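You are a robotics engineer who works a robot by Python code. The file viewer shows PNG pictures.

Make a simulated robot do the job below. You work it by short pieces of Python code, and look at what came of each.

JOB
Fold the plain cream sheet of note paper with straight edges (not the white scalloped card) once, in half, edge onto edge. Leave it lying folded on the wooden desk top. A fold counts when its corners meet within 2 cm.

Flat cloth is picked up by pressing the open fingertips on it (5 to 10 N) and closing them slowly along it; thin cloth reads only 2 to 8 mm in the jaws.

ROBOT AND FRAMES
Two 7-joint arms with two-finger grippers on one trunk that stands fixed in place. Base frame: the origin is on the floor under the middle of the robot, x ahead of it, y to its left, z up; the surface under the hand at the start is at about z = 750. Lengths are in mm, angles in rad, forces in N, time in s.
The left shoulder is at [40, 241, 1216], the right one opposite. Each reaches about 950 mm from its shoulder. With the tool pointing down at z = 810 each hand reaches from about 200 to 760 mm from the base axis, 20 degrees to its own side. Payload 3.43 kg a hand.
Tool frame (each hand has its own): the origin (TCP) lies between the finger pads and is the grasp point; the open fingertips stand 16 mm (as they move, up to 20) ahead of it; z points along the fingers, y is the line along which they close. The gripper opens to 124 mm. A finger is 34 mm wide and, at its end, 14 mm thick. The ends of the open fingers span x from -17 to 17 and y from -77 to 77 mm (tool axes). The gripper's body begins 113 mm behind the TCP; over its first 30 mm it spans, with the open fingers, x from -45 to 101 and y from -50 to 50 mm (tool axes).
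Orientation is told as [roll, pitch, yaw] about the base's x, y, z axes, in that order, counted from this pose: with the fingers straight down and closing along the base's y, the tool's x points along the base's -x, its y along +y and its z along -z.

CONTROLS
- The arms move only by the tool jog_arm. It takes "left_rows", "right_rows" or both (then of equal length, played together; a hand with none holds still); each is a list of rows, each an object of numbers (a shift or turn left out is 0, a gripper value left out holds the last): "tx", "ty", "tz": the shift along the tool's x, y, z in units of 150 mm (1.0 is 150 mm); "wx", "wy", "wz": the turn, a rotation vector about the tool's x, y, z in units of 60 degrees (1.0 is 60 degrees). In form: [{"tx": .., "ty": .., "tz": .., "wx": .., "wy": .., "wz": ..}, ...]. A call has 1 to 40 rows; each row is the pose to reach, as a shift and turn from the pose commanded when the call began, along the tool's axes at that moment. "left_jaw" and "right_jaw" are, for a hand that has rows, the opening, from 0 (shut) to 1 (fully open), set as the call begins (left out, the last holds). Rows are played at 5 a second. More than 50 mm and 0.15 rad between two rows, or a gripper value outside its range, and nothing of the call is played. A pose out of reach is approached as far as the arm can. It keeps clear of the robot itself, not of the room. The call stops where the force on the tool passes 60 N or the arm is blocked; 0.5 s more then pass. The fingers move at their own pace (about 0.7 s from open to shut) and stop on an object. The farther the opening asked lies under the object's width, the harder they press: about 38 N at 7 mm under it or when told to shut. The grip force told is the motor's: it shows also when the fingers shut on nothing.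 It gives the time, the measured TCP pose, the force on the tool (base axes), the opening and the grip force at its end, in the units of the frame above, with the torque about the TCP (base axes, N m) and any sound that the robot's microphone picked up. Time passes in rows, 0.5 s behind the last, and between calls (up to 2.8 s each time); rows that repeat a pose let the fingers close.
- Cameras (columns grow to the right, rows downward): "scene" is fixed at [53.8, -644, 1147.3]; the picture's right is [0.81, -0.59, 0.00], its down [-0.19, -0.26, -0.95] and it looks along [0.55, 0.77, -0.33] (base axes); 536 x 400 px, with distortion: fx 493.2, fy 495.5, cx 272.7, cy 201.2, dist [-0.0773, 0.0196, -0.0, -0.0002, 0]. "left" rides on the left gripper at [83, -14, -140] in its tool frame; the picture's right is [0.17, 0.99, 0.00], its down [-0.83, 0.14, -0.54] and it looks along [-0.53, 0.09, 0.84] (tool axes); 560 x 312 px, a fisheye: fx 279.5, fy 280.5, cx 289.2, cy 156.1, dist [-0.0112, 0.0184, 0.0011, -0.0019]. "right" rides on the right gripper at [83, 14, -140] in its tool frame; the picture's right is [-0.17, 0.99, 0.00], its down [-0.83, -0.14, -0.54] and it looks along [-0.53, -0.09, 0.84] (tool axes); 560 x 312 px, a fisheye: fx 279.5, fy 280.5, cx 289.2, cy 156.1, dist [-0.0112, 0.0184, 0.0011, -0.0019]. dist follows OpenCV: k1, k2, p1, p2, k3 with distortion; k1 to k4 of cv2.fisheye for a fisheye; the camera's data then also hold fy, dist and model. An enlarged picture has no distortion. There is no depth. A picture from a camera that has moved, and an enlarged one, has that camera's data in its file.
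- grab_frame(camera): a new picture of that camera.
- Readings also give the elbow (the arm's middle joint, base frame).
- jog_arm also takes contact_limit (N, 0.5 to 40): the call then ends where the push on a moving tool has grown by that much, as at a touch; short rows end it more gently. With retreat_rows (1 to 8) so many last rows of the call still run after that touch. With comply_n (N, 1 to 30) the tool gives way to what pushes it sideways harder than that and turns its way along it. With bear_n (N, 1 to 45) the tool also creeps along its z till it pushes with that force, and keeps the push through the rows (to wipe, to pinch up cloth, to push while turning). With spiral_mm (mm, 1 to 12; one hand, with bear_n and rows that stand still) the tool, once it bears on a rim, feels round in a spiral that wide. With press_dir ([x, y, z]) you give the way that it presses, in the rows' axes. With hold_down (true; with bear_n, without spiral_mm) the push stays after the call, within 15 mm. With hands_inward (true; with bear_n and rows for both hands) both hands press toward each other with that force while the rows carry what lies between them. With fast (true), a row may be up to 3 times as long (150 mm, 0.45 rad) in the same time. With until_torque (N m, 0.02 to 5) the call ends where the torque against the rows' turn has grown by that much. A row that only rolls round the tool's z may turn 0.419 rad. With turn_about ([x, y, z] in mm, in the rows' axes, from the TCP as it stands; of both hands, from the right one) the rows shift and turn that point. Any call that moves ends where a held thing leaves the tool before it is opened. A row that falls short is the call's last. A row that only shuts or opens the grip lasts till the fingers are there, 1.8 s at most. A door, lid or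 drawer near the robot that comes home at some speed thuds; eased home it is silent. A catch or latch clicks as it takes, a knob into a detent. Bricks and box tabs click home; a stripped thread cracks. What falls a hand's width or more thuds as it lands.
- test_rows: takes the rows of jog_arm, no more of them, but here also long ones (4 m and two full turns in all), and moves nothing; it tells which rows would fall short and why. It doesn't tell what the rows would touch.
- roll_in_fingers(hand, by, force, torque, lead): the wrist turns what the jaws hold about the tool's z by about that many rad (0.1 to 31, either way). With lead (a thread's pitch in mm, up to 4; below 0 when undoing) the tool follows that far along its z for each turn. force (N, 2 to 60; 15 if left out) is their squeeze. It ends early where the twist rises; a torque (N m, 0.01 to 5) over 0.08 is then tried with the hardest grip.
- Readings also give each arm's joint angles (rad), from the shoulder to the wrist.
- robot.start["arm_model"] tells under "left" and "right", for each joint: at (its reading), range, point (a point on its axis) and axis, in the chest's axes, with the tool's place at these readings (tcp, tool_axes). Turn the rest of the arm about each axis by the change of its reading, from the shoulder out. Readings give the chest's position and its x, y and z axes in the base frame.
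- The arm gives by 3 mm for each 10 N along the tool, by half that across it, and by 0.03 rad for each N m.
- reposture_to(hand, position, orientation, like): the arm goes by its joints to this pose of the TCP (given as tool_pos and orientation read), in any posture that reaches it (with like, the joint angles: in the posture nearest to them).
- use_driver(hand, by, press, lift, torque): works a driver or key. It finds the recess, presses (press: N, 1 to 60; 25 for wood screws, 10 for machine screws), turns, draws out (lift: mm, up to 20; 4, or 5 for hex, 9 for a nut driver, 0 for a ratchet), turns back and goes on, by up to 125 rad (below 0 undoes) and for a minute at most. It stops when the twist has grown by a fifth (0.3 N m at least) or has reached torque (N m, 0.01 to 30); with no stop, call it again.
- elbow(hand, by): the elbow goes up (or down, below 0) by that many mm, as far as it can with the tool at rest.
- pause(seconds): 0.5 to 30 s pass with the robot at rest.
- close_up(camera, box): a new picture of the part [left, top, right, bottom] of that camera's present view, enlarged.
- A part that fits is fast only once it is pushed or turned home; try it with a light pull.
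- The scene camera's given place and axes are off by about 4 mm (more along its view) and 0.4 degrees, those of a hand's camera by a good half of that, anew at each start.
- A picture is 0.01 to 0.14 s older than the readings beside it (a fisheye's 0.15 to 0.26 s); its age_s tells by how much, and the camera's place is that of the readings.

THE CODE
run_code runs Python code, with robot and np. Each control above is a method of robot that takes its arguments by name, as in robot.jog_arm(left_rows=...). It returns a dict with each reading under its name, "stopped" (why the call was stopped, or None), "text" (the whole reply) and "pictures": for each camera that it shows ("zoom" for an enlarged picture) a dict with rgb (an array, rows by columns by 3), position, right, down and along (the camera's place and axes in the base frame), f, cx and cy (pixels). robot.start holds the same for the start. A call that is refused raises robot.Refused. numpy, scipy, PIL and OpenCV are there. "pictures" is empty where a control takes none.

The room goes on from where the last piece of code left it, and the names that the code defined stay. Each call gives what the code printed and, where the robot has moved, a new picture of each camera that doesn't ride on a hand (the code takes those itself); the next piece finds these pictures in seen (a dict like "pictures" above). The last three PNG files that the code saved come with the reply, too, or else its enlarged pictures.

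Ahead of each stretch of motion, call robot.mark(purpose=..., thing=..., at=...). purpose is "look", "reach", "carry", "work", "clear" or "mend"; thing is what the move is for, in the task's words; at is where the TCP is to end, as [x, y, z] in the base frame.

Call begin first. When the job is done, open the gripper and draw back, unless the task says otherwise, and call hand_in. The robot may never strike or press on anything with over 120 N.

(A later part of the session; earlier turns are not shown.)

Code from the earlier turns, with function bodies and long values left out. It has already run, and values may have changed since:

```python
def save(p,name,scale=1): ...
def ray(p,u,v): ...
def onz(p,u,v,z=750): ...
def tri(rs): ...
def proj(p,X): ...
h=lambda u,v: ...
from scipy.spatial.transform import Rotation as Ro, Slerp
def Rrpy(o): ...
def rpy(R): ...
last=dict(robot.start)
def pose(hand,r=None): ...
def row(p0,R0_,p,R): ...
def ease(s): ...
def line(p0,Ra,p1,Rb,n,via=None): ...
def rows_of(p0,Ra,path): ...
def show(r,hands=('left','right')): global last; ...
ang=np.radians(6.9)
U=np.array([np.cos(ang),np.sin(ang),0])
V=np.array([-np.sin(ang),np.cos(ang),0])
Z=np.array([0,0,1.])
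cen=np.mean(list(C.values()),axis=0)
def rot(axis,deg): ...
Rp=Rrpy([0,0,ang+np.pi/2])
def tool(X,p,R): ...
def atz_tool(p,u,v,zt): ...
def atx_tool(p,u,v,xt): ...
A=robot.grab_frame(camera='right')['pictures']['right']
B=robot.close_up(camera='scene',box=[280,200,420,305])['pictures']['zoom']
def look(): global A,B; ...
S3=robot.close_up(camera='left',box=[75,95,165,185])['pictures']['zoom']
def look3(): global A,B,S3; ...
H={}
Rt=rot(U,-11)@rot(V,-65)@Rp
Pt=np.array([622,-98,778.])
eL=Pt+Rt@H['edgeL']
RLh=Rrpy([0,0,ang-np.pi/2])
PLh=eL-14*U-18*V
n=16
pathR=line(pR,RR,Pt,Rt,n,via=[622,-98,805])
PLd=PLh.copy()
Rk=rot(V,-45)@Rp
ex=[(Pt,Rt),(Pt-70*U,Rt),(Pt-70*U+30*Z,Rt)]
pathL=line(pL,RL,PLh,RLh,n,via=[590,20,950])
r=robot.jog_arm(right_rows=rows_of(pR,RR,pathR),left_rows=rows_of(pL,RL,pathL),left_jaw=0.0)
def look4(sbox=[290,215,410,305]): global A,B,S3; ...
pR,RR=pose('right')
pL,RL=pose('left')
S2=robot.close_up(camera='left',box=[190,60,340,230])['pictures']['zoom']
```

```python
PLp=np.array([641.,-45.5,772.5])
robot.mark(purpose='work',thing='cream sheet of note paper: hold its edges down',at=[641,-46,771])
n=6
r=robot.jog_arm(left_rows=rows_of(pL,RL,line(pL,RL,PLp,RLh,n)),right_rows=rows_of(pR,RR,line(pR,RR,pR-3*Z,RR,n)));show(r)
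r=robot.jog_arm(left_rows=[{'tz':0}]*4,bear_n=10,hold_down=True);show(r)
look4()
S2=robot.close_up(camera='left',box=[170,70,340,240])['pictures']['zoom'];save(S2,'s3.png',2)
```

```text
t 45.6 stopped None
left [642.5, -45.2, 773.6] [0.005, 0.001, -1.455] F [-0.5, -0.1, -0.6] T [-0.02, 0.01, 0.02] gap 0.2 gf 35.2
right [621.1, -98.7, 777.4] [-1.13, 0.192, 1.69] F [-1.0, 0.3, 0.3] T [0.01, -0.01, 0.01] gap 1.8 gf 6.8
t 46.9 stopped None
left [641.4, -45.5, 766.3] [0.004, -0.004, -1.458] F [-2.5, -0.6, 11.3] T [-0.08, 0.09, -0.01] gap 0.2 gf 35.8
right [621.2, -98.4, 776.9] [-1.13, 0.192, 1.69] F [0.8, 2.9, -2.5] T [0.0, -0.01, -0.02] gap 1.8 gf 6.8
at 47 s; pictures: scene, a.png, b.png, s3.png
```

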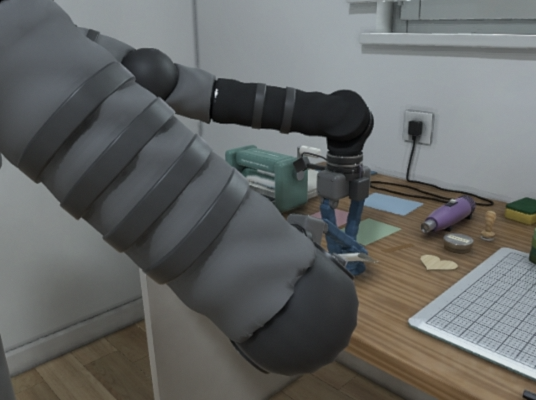

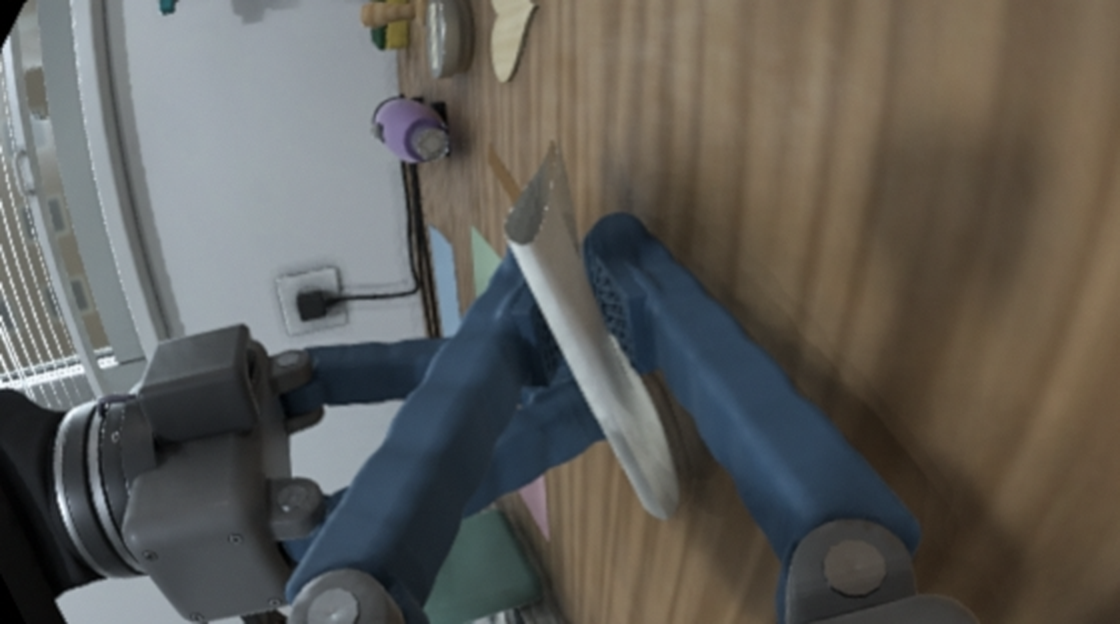

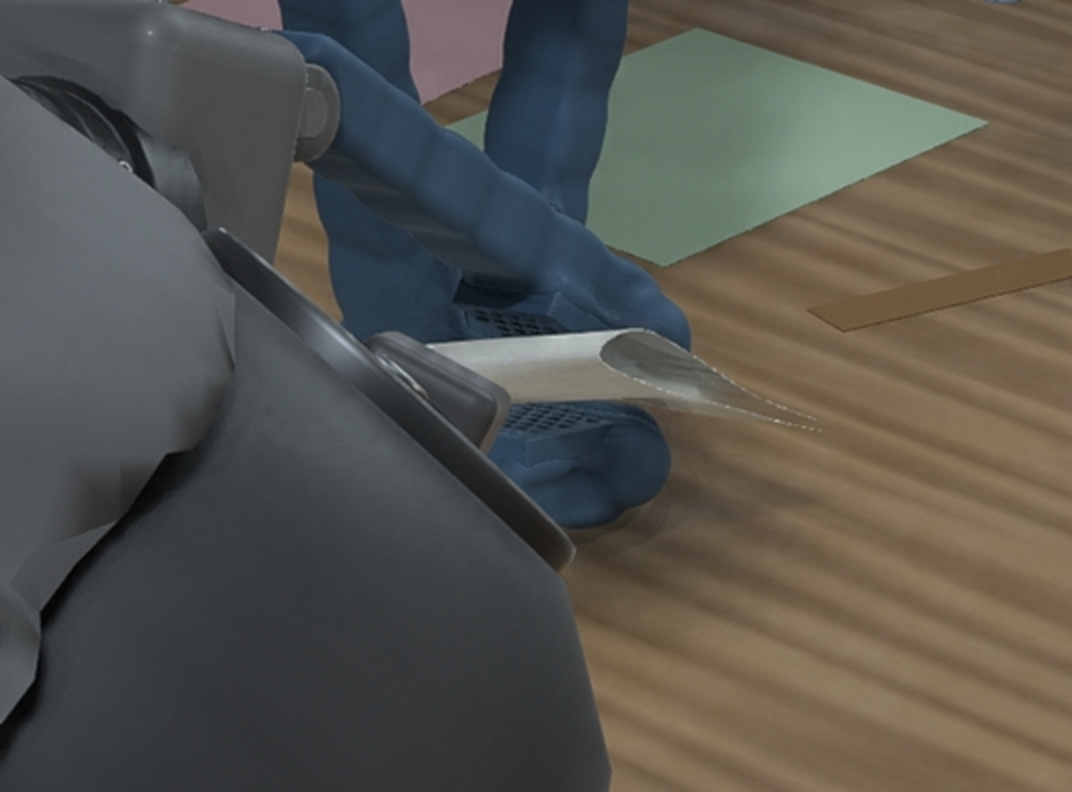

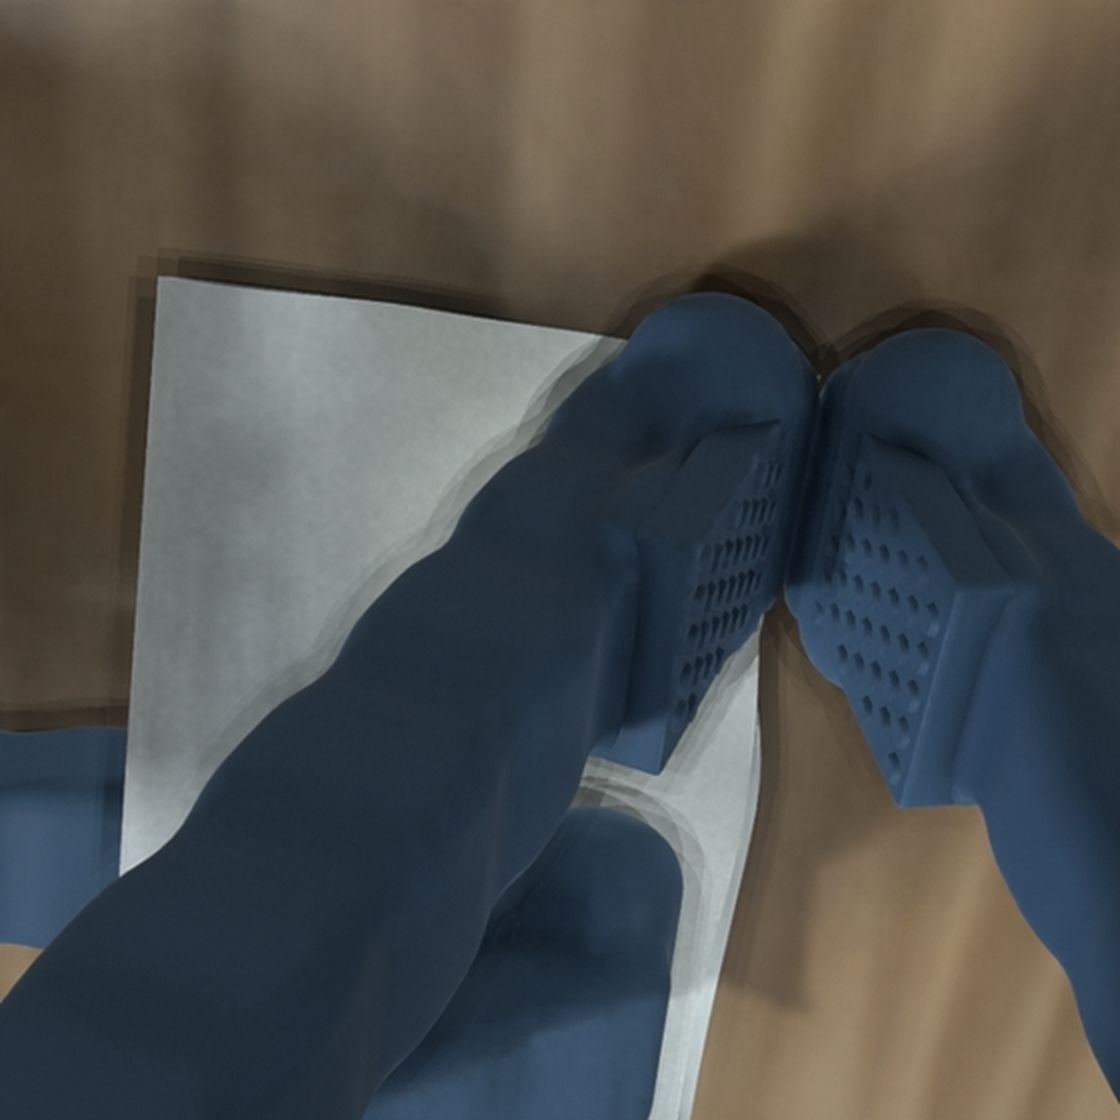

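```python
pR,RR=pose('right')
Pw=pR-68*U+3*Z
robot.mark(purpose='clear',thing='cream sheet of note paper',at=Pw.round(0).tolist())
path=[(pR+0.5*Z,RR),(pR+1.5*Z,RR)]+line(pR+1.5*Z,RR,Pw,RR,8)
r=robot.jog_arm(right_rows=rows_of(pR,RR,path),right_jaw=0.135);show(r)
look4()
S2=robot.close_up(camera='left',box=[150,70,340,260])['pictures']['zoom'];save(S2,'s3.png',2)
```

```text
t 50.0 stopped None
left [641.5, -45.5, 766.2] [0.006, -0.002, -1.458] F [-1.5, -1.3, 10.1] T [-0.04, 0.1, 0.0] gap 0.2 gf 35.4
right [554.5, -106.3, 780.3] [-1.13, 0.194, 1.69] F [1.2, 0.8, -0.4] T [-0.02, -0.01, 0.0] gap 16.7 gf 0.0
at 50 s; pictures: scene, a.png, b.png, s3.png
```

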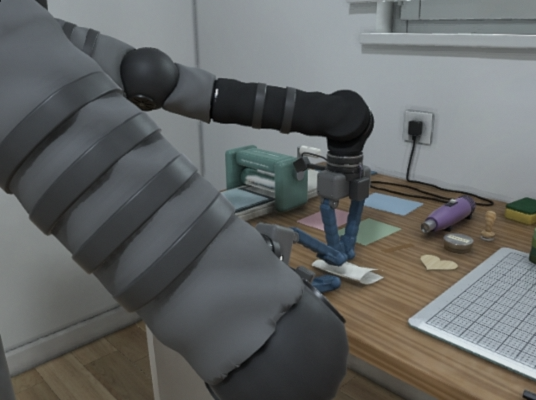

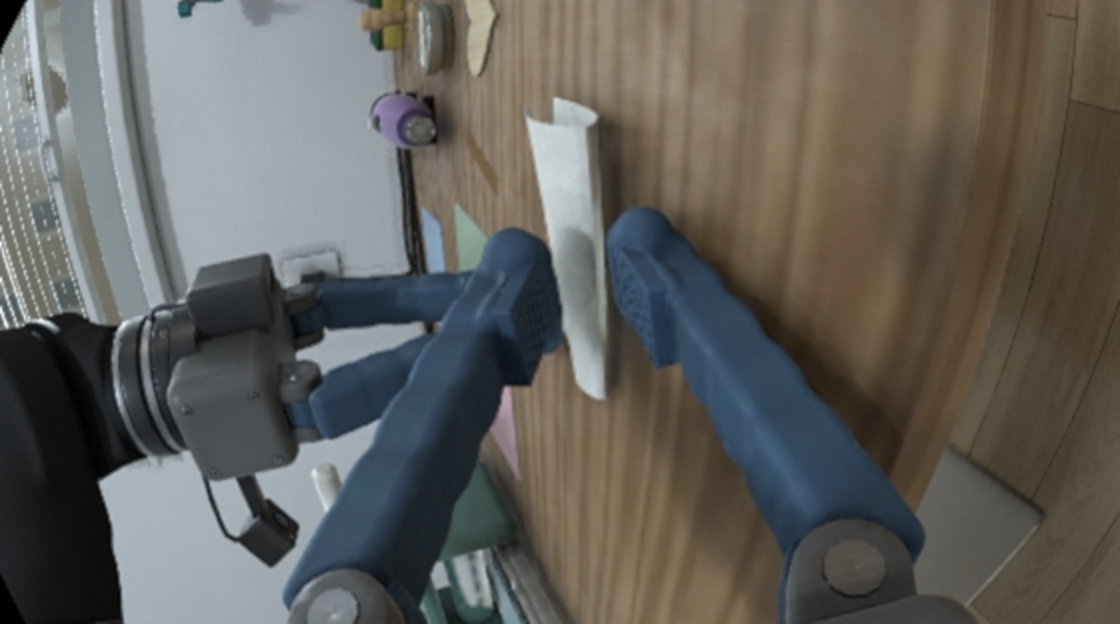

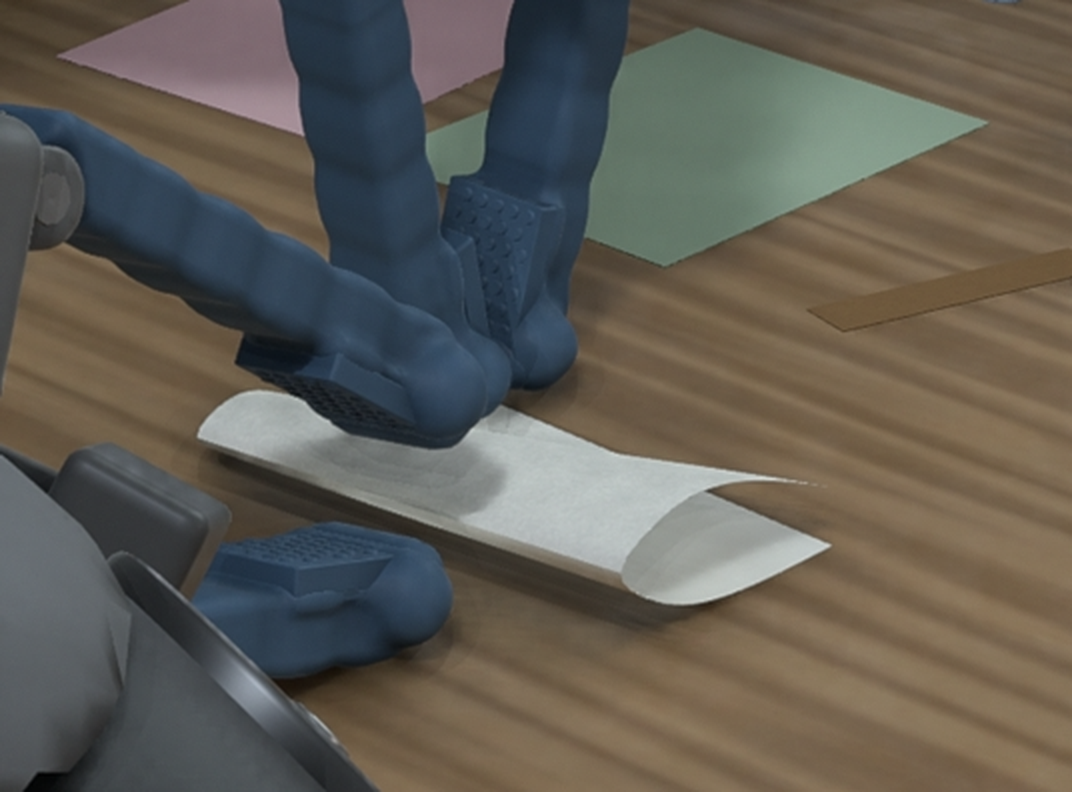

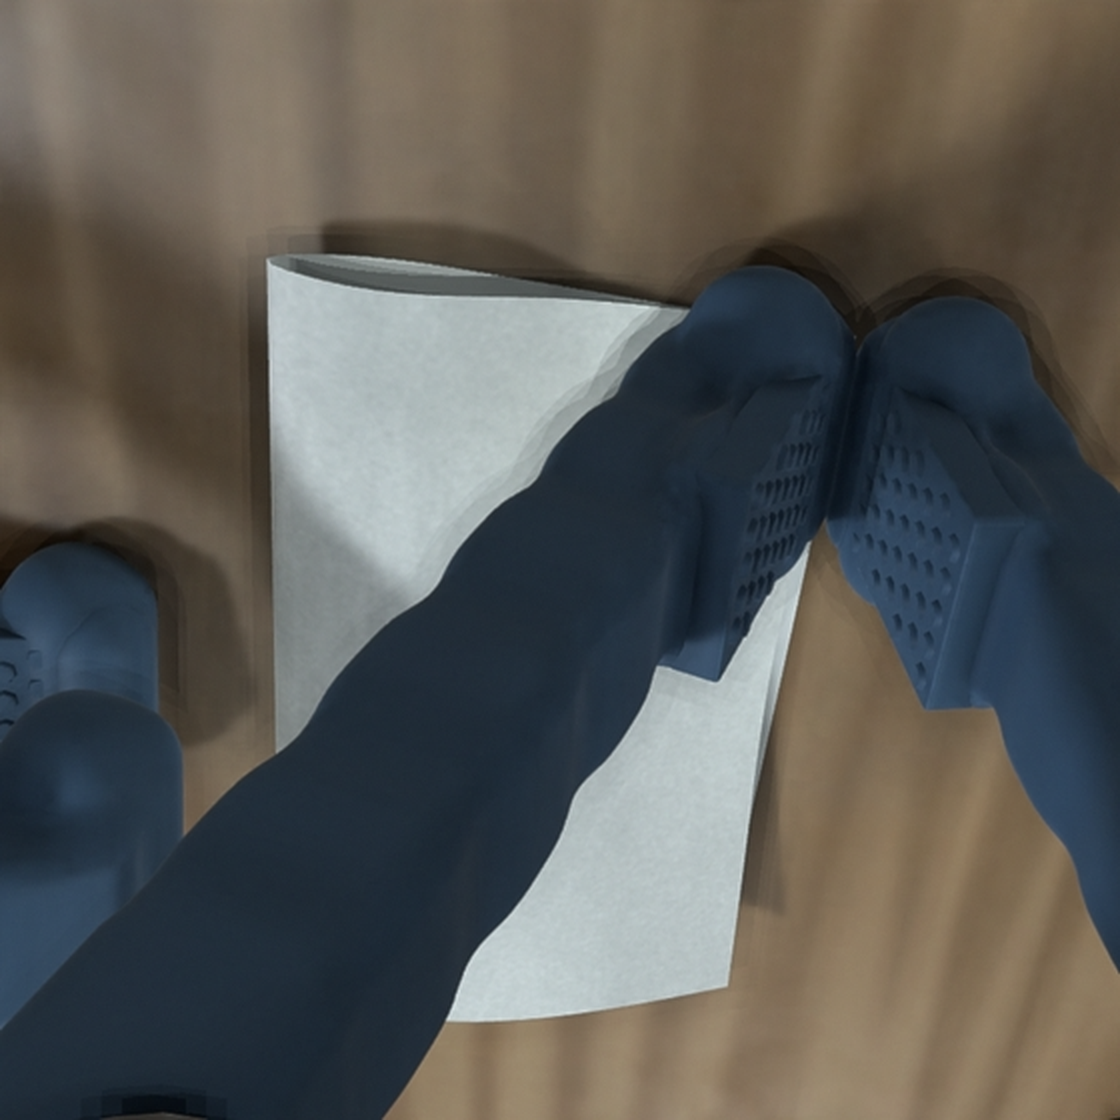

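```python
K={}
for nm,o in {'foldL':[(B,198,437),(S2,268,260),(A,605,398)],'foldR':[(B,622,578),(A,598,120)],'botR':[(B,831,546),(A,556,98)],'topR':[(B,828,486),(A,526,110),(S2,728,986)]}.items():
    x,e=tri([ray(p,*h(u,v)) for p,u,v in o]);K[nm]=x;print(nm,x.round(1),np.round(e,1))
print('botR on desk',onz(B,*h(831,546),747.5),onz(A,*h(556,98),748.5))
print('foldL left cam',onz(S2,*h(268,260),756), 'fold mid',onz(S2,*h(276,750),756))
pR,RR=pose('right')
print('right lower tip centre',pR+RR@np.array([0,17.5,10]), 'front edge seen by left cam',onz(S2,*h(157,650),759))
```

```text
foldL [575.2 -42.  754.1] [1.1 1.  1.8]
foldR [ 589.6 -147.4  760.8] [1.3 1.3]
botR [ 657.1 -139.7  745.2] [0.4 0.4]
topR [ 652.9 -138.7  760.6] [2.4 2.7 1.1]
botR on desk [ 652.97420017 -143.14690322  747.5       ] [ 650.32348153 -141.15717104  748.5       ]
foldL left cam [576.43757803 -41.61720706 756.        ] fold mid [ 582.56030068 -114.91936675  756.        ]
right lower tip centre [ 556.52705781 -109.95869576  760.58312951] front edge seen by left cam [567.39555705 -98.54011432 759.        ]
at 50 s; pictures: none, as the robot has not moved
```

```python
pR,RR=pose('right');pL,RL=pose('left')
a2=np.radians(5.8)
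U2=np.array([np.cos(a2),np.sin(a2),0]);V2=np.array([-np.sin(a2),np.cos(a2),0])
mid=np.array([578.8,-95.7,748.])
Rs=rot(V2,-38)@Rrpy([0,0,a2])
ball=np.array([8.5,0,9.5])
def tcp_for(inside,hgt): return mid+inside*U2+(hgt+8.5)*Z-Rs@ball
Ph=tcp_for(13,26);Pq=tcp_for(7,3.5)
path=line(pR,RR,Ph,Rs,15,via=[pR[0]-3,pR[1]+4,825])+line(Ph,Rs,Pq,Rs,5)
print(Ph,Pq)
pts={'cam':[[x,y,z] for x in (65,101) for y in (-5,33) for z in (-120,-158)],'tips':[[x,y,z] for x in (-17,17) for y in (-19,19) for z in (9,18)],'body':[[x,y,z] for x in (-45,45) for y in (-50,50) for z in (-113,-160)]}
for p,R in path[::2]+[path[-1]]:
    print(p.round(0),{k:(round(min((p+R@np.array(q))[2] for q in v)),round(max((p+R@np.array(q))[0] for q in v))) for k,v in pts.items()})
rows=rows_of(pR,RR,path)
print(max(np.linalg.norm(Ro.from_matrix(a[1].T@b[1]).as_rotvec()) for a,b in zip(path,path[1:])))
print(robot.test_rows(right_rows=rows)['text'])
```

```text
[592.57840875 -94.30044028 795.2192247 ] [586.6091245  -94.90677806 772.7192247 ]
[ 554. -106.  784.] {'cam': (815, 456), 'tips': (757, 580), 'body': (782, 477)}
[ 555. -105.  792.] {'cam': (819, 449), 'tips': (767, 580), 'body': (801, 481)}
[ 557. -104.  800.] {'cam': (817, 446), 'tips': (772, 585), 'body': (811, 496)}
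[ 561. -102.  806.] {'cam': (817, 445), 'tips': (775, 591), 'body': (822, 513)}
[ 568. -100.  807.] {'cam': (818, 447), 'tips': (776, 598), 'body': (834, 530)}
[577. -98. 805.] {'cam': (821, 453), 'tips': (775, 606), 'body': (845, 545)}
[585. -96. 800.] {'cam': (825, 461), 'tips': (773, 613), 'body': (852, 556)}
[593. -94. 795.] {'cam': (828, 469), 'tips': (771, 619), 'body': (857, 564)}
[590. -95. 787.] {'cam': (819, 466), 'tips': (762, 617), 'body': (848, 561)}
[588. -95. 776.] {'cam': (809, 464), 'tips': (751, 614), 'body': (837, 559)}
[587. -95. 773.] {'cam': (805, 463), 'tips': (748, 613), 'body': (834, 558)}
0.14869915608747644
every row is in reach
at 50 s; pictures: scene
```

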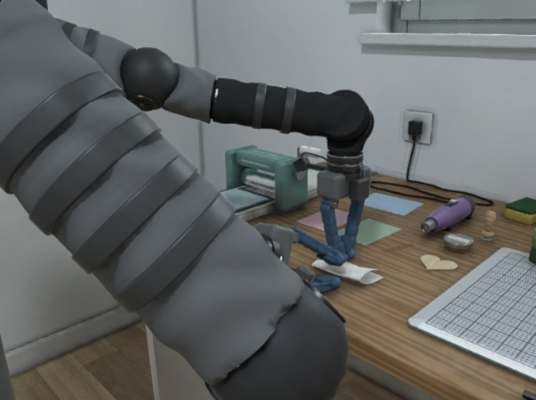

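```python
path=line(pR,RR,Ph,Rs,16,via=[pR[0]-3,pR[1]+4,832])+line(Ph,Rs,Pq,Rs,5)
robot.mark(purpose='work',thing='cream sheet of note paper: press the fold',at=[587,-95,770])
r=robot.jog_arm(right_rows=rows_of(pR,RR,path),right_jaw=0.0);show(r)
pd=(Rs.T@(-Z)).tolist()
if r['stopped'] is None:
    r=robot.jog_arm(right_rows=[{'tz':0}]*4,bear_n=12,press_dir=pd);show(r)
look4()
S2=robot.close_up(camera='left',box=[150,70,340,260])['pictures']['zoom'];save(S2,'s3.png',2)
```

```text
t 54.7 stopped None
left [641.5, -45.5, 766.2] [0.006, -0.002, -1.458] F [-3.1, -1.2, 10.4] T [-0.04, 0.12, 0.01] gap 0.2 gf 35.6
right [585.7, -95.4, 772.6] [-0.002, -0.663, 0.106] F [0.6, -0.3, 1.0] T [-0.02, -0.03, -0.01] gap 0.0 gf 35.4
t 55.7 stopped None
left [641.4, -45.4, 766.2] [0.007, -0.001, -1.456] F [-1.2, -1.1, 9.2] T [-0.01, 0.05, -0.01] gap 0.2 gf 35.8
right [585.5, -96.5, 770.5] [0.002, -0.673, 0.103] F [-2.0, -1.4, 13.4] T [0.0, 0.05, 0.0] gap 0.0 gf 35.8
at 56 s; pictures: scene, a.png, b.png, s3.png
```

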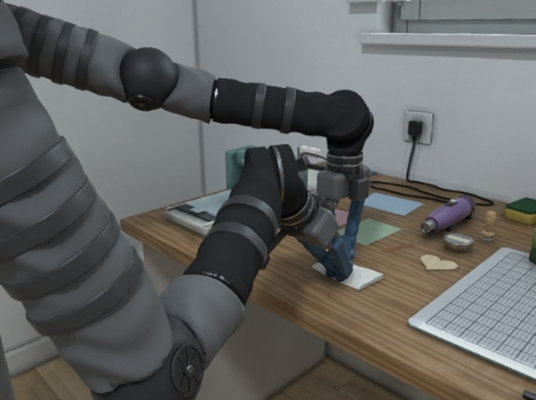

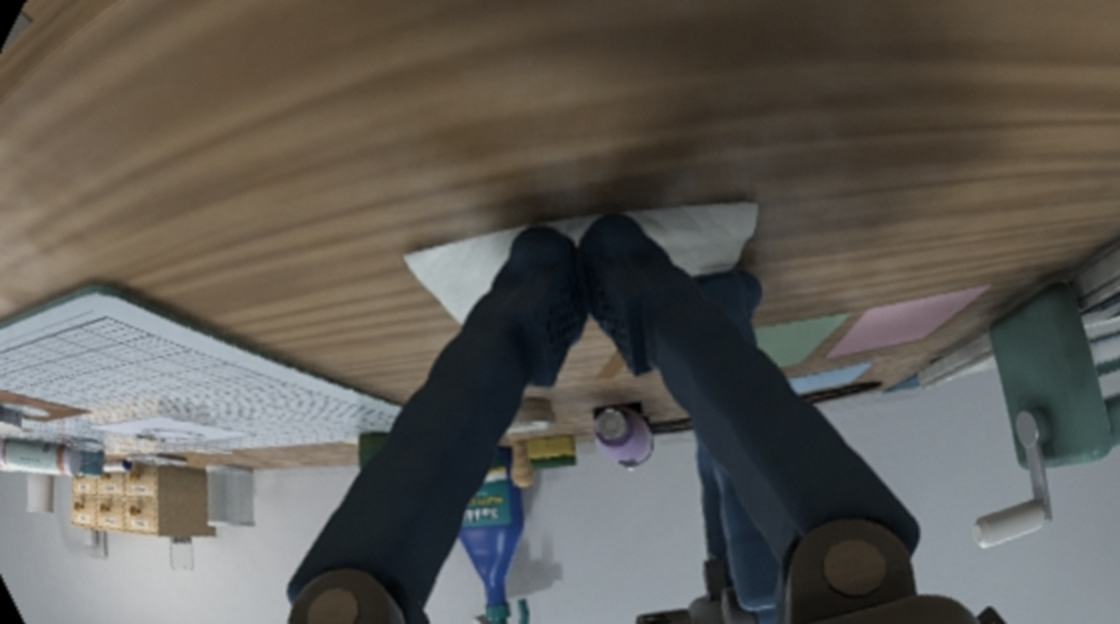

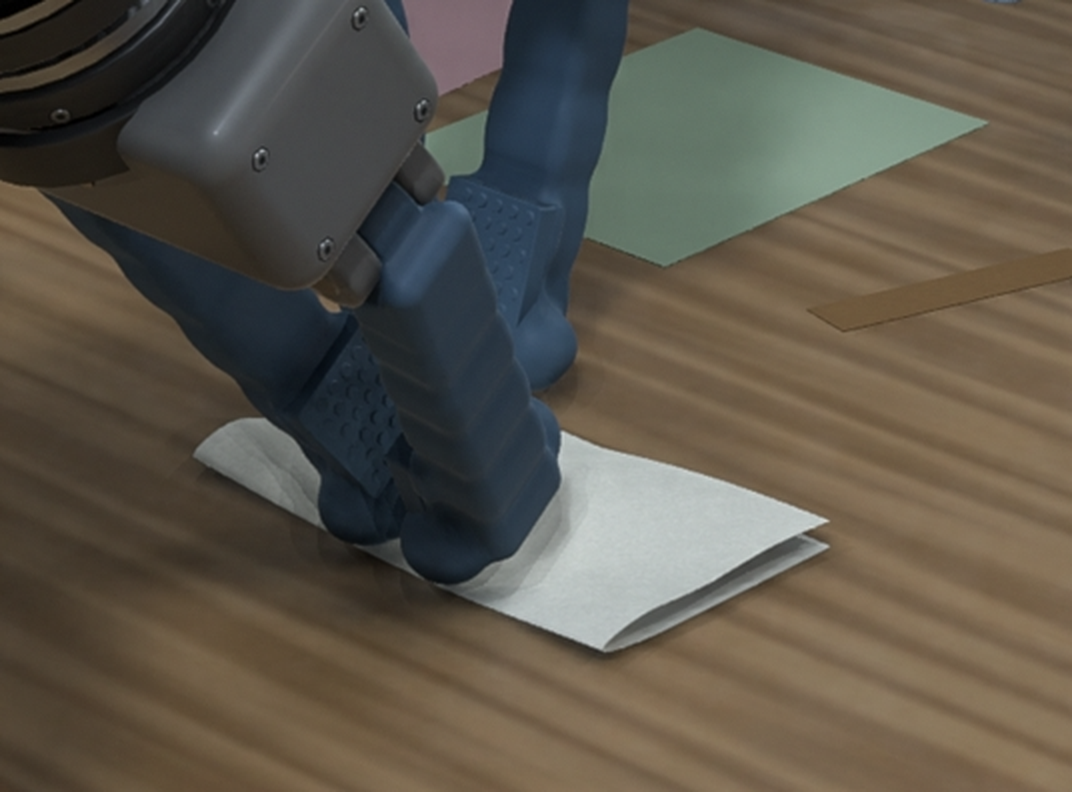

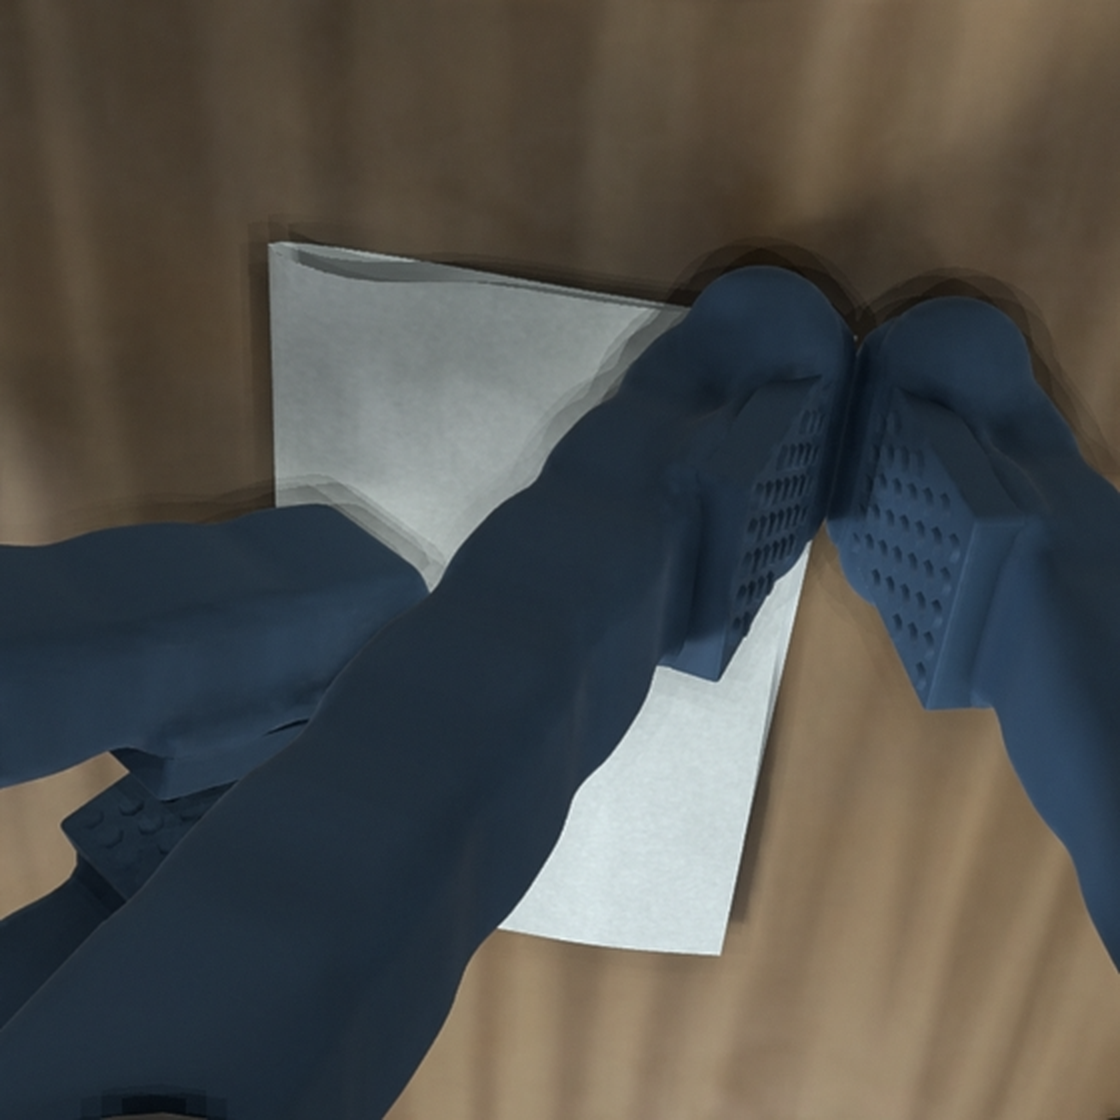

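```python
pR,RR=pose('right')
for nm,o in {'foldL':[(B,193,456),(S2,269,243),(A,757,203)],'foldR':[(B,606,653),(A,404,257)]}.items():
    x,e=tri([ray(p,*h(u,v)) for p,u,v in o]);K[nm]=x;print(nm,x.round(1),np.round(e,1),tool(x,pR,RR).round(1))
print('ball',pR+RR@ball,'elbow',last['right_elbow'])
robot.mark(purpose='work',thing='cream sheet of note paper: crease the fold',at=[586,-96,771])
for j in (0.14,0.28):
    r=robot.jog_arm(right_rows=[{'tz':0}]*2,right_jaw=j,bear_n=12,press_dir=pd);show(r)
look4()
S2=robot.close_up(camera='left',box=[150,70,340,260])['pictures']['zoom'];save(S2,'s3.png',2)
```

```text
foldL [574.  -41.8 751. ] [1.9 1.5 2.6] [16.7 55.6 11.7]
foldR [ 585.6 -148.9  750.1] [1.4 1.4] [ 16.9 -52.2  12.6]
ball [584.77693688 -96.55563877 757.77309605] elbow [168.9, -293.7, 875.8]
t 56.6 stopped None
left [641.4, -45.4, 766.2] [0.005, -0.003, -1.458] F [-0.9, -1.1, 9.6] T [-0.04, 0.1, 0.06] gap 0.2 gf 34.9
right [585.9, -95.4, 772.6] [0.002, -0.674, 0.103] F [-0.9, -1.8, 13.8] T [-0.13, 0.03, -0.01] gap 15.9 gf 0.1
t 57.9 stopped None
left [640.9, -46.0, 766.2] [0.005, -0.005, -1.458] F [-1.2, -3.7, 8.6] T [-0.04, 0.1, 0.05] gap 0.2 gf 35.6
right [586.1, -91.2, 773.6] [0.007, -0.672, 0.104] F [1.8, 5.3, 11.7] T [-0.05, 0.02, 0.05] gap 33.7 gf 0.0
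at 58 s; pictures: scene, a.png, b.png, s3.png
```

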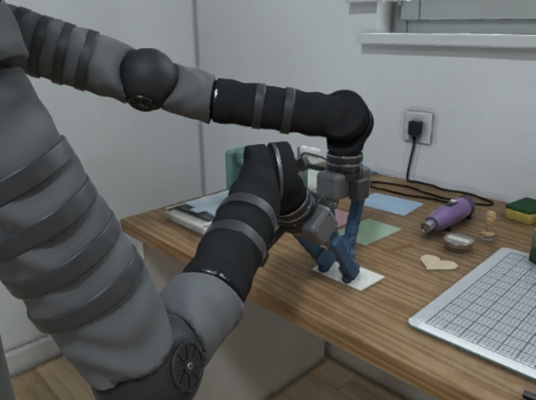

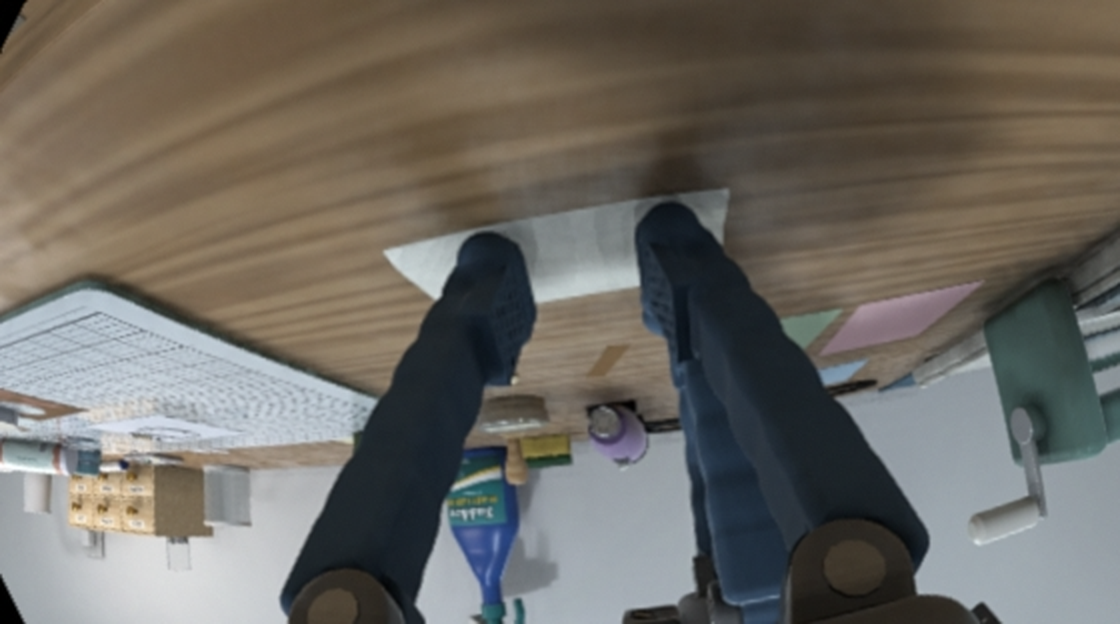

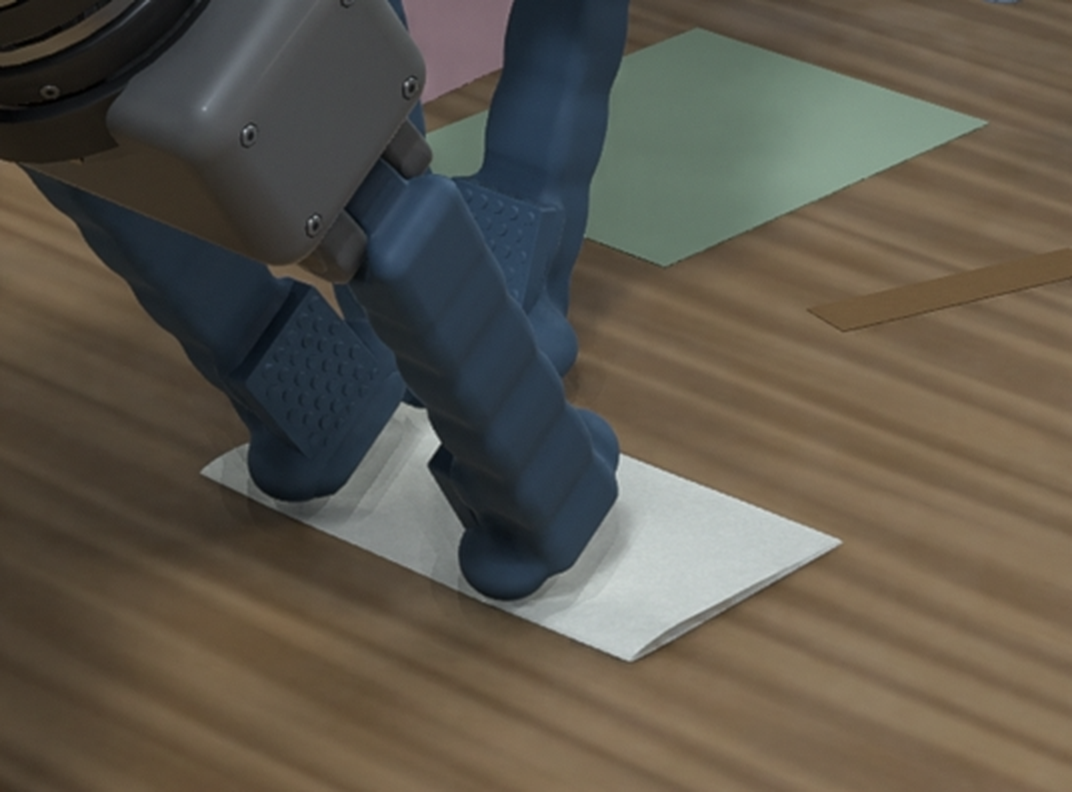

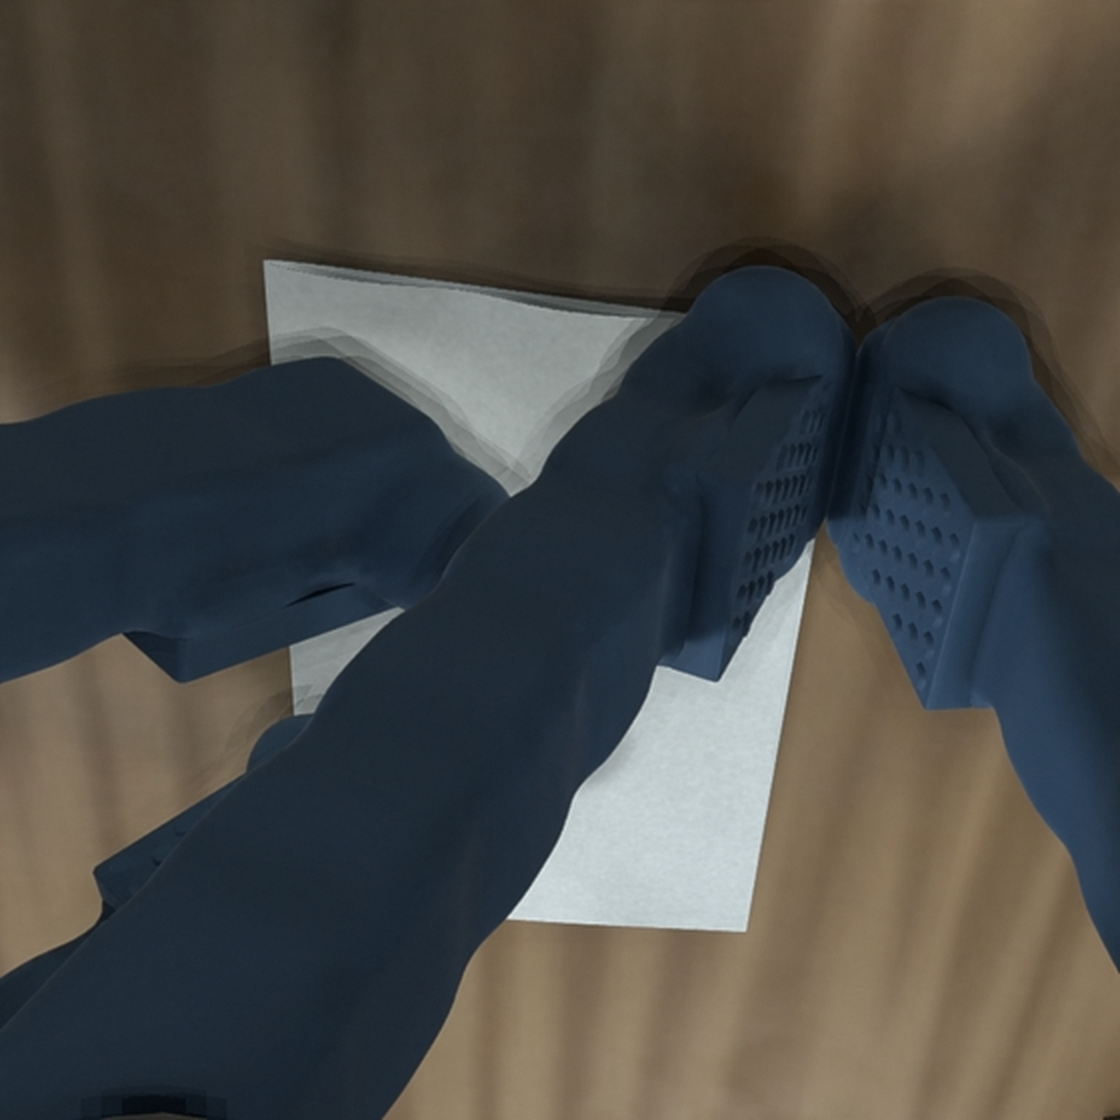

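```python
pR,RR=pose('right')
for nm,o in {'foldL':[(B,199,472),(S2,264,260),(A,728,188)],'foldR':[(B,631,661),(A,384,252)]}.items():
    x,e=tri([ray(p,*h(u,v)) for p,u,v in o]);K[nm]=x;print(nm,x.round(1),np.round(e,1),tool(x,pR,RR).round(1))
d=K['foldL']-K['foldR'];a3=np.arctan2(-d[0],d[1]);print(np.degrees(a3))
m=(K['foldL']+K['foldR'])/2;print(m)
# lift straight off (the commanded pose lies about 4 mm under the measured one while pressing)
up=Rs.T@Z
r=robot.jog_arm(right_rows=[dict(tx=up[0]*s/150,ty=up[1]*s/150,tz=up[2]*s/150) for s in (5,9,11)]);show(r)
look4()
S2=robot.close_up(camera='left',box=[150,70,340,260])['pictures']['zoom'];save(S2,'s3.png',2)
```

```text
foldL [573.6 -45.  748.9] [1.8 1.4 2.3] [21.4 47.2 14.9]
foldR [ 589.7 -151.5  748.3] [1.5 1.5] [ 17.8 -60.5  17.7]
8.604011439327396
[581.6527012  -98.26270005 748.58928782]
t 59.2 stopped None
left [641.2, -45.8, 766.2] [0.005, -0.003, -1.458] F [-0.8, -2.2, 9.1] T [-0.03, 0.08, 0.05] gap 0.2 gf 35.5
right [587.0, -96.3, 778.3] [0.002, -0.661, 0.102] F [-0.3, 0.5, -0.3] T [-0.02, 0.0, -0.04] gap 35.3 gf 0.1
at 59 s; pictures: scene, a.png, b.png, s3.png
```

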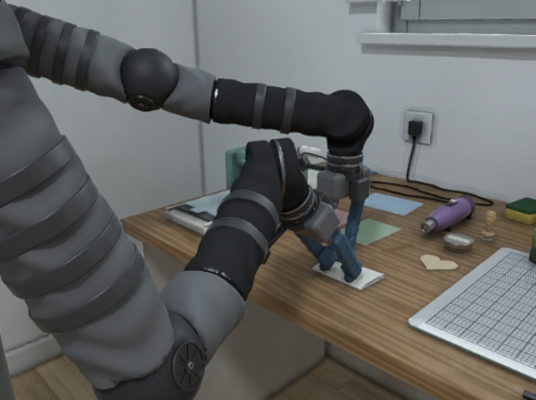

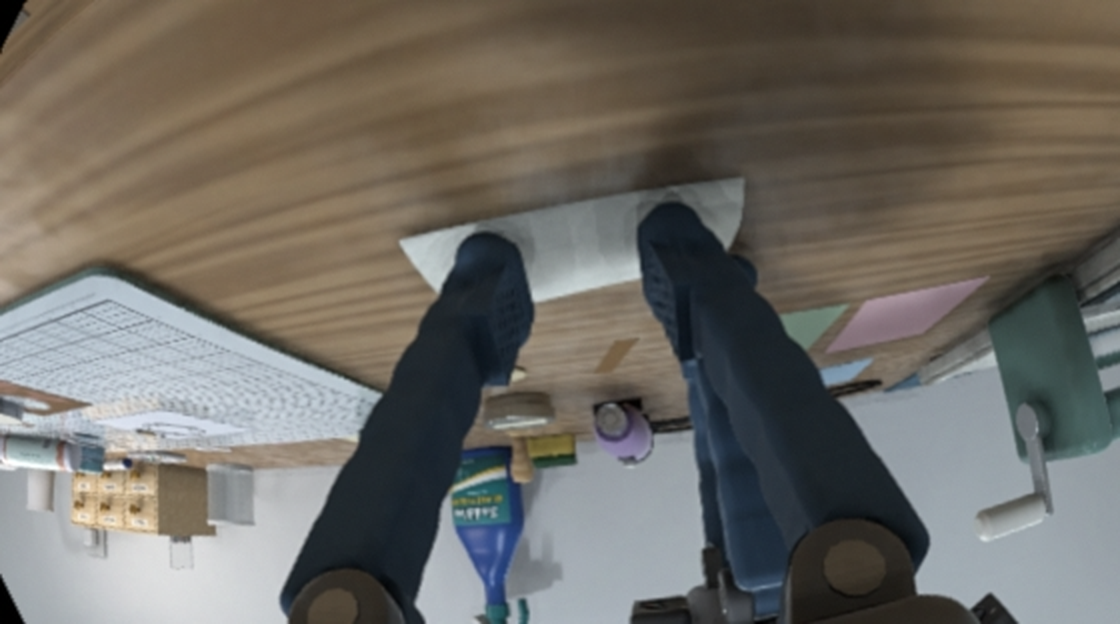

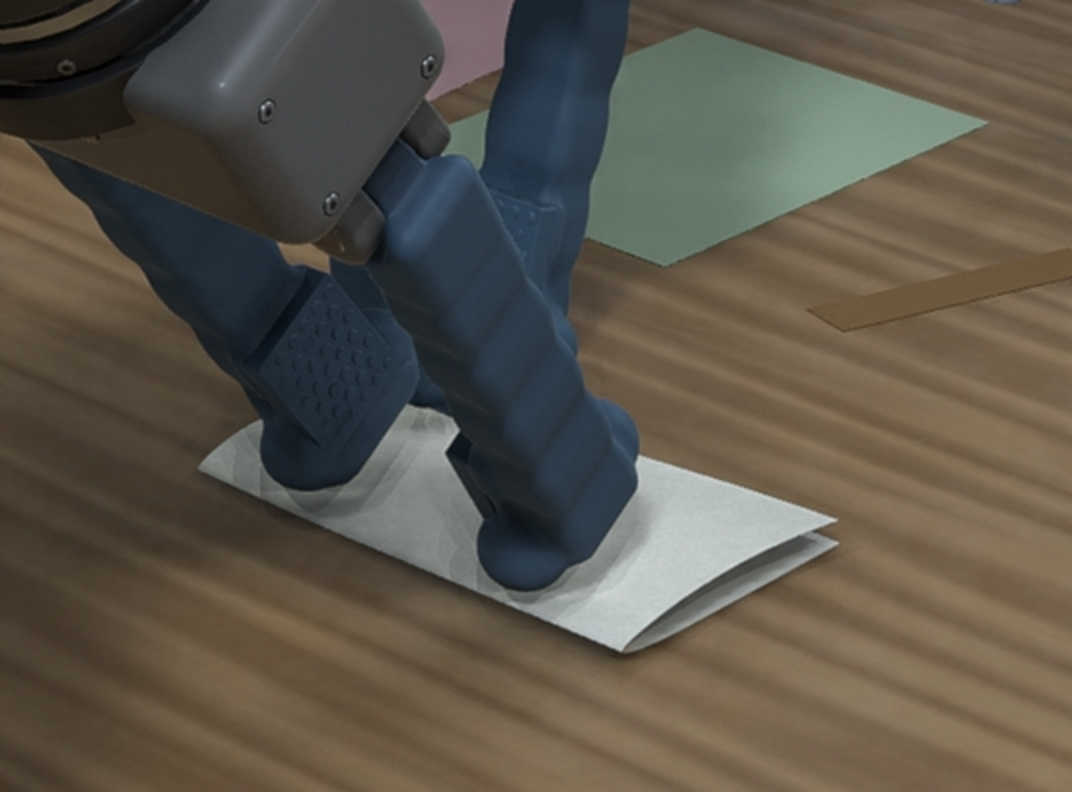

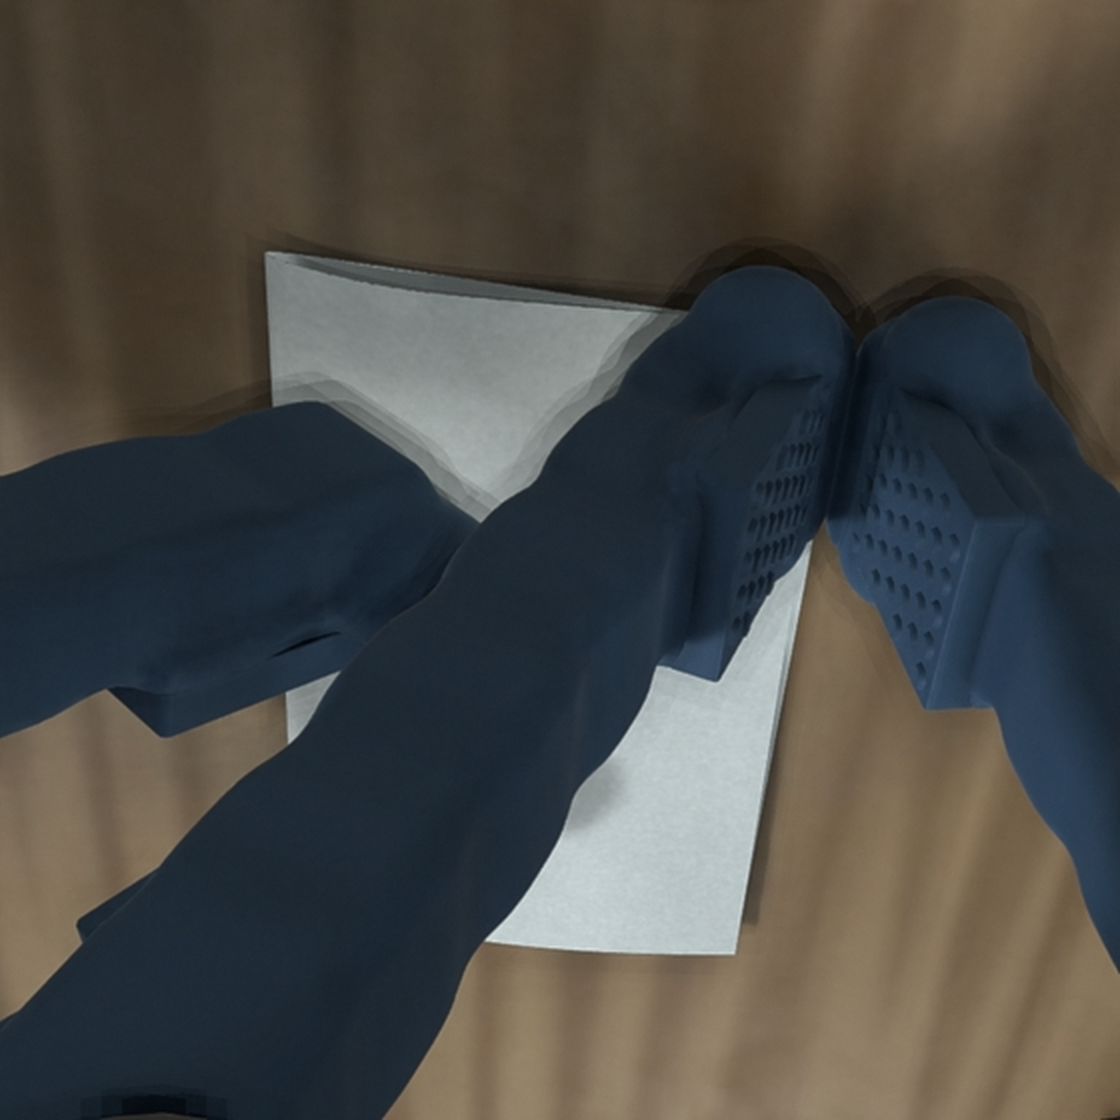

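```python
pR,RR=pose('right')
a2=np.radians(7.8)
U2=np.array([np.cos(a2),np.sin(a2),0]);V2=np.array([-np.sin(a2),np.cos(a2),0])
mid=np.array([581.0,-97.0,748.])
Rs=rot(V2,-38)@Rrpy([0,0,a2]);pd=(Rs.T@(-Z)).tolist()
ball=np.array([8.5,0,12.5])
Pa=tcp_for(6,0);Pa[2]=786;Pb=Pa.copy();Pb[2]=776.5
print(Pa)
robot.mark(purpose='work',thing='cream sheet of note paper: crease the fold',at=[round(Pb[0]),round(Pb[1]),773])
path=[((pR+Pa)/2+1.5*Z,RR),(Pa,Rs),(Pa-2*Z,Rs),(Pa-6*Z,Rs),(Pb,Rs)]
r=robot.jog_arm(right_rows=rows_of(pR,RR,path),right_jaw=0.55);show(r)
r=robot.jog_arm(right_rows=[{'tz':0}]*6,bear_n=28,press_dir=pd);show(r)
look4()
S2=robot.close_up(camera='left',box=[150,70,340,260])['pictures']['zoom'];save(S2,'s3.png',2)
```

```text
[585.95604067 -96.32110688 786.        ]
t 60.5 stopped None
left [641.2, -45.8, 766.2] [0.005, -0.003, -1.458] F [-1.5, -2.1, 9.7] T [-0.1, 0.07, 0.02] gap 0.2 gf 36.0
right [585.7, -96.6, 775.7] [-0.006, -0.67, 0.137] F [0.2, 0.2, -0.2] T [0.05, -0.01, -0.02] gap 68.1 gf 0.0
t 61.9 stopped None
left [641.1, -45.8, 766.2] [0.007, -0.001, -1.456] F [0.0, -2.4, 11.0] T [-0.02, 0.09, 0.02] gap 0.2 gf 35.1
right [584.8, -96.5, 774.5] [0.0, -0.683, 0.135] F [-5.9, -2.8, 28.4] T [0.03, 0.12, 0.01] gap 68.1 gf 0.1
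at 62 s; pictures: scene, a.png, b.png, s3.png
```

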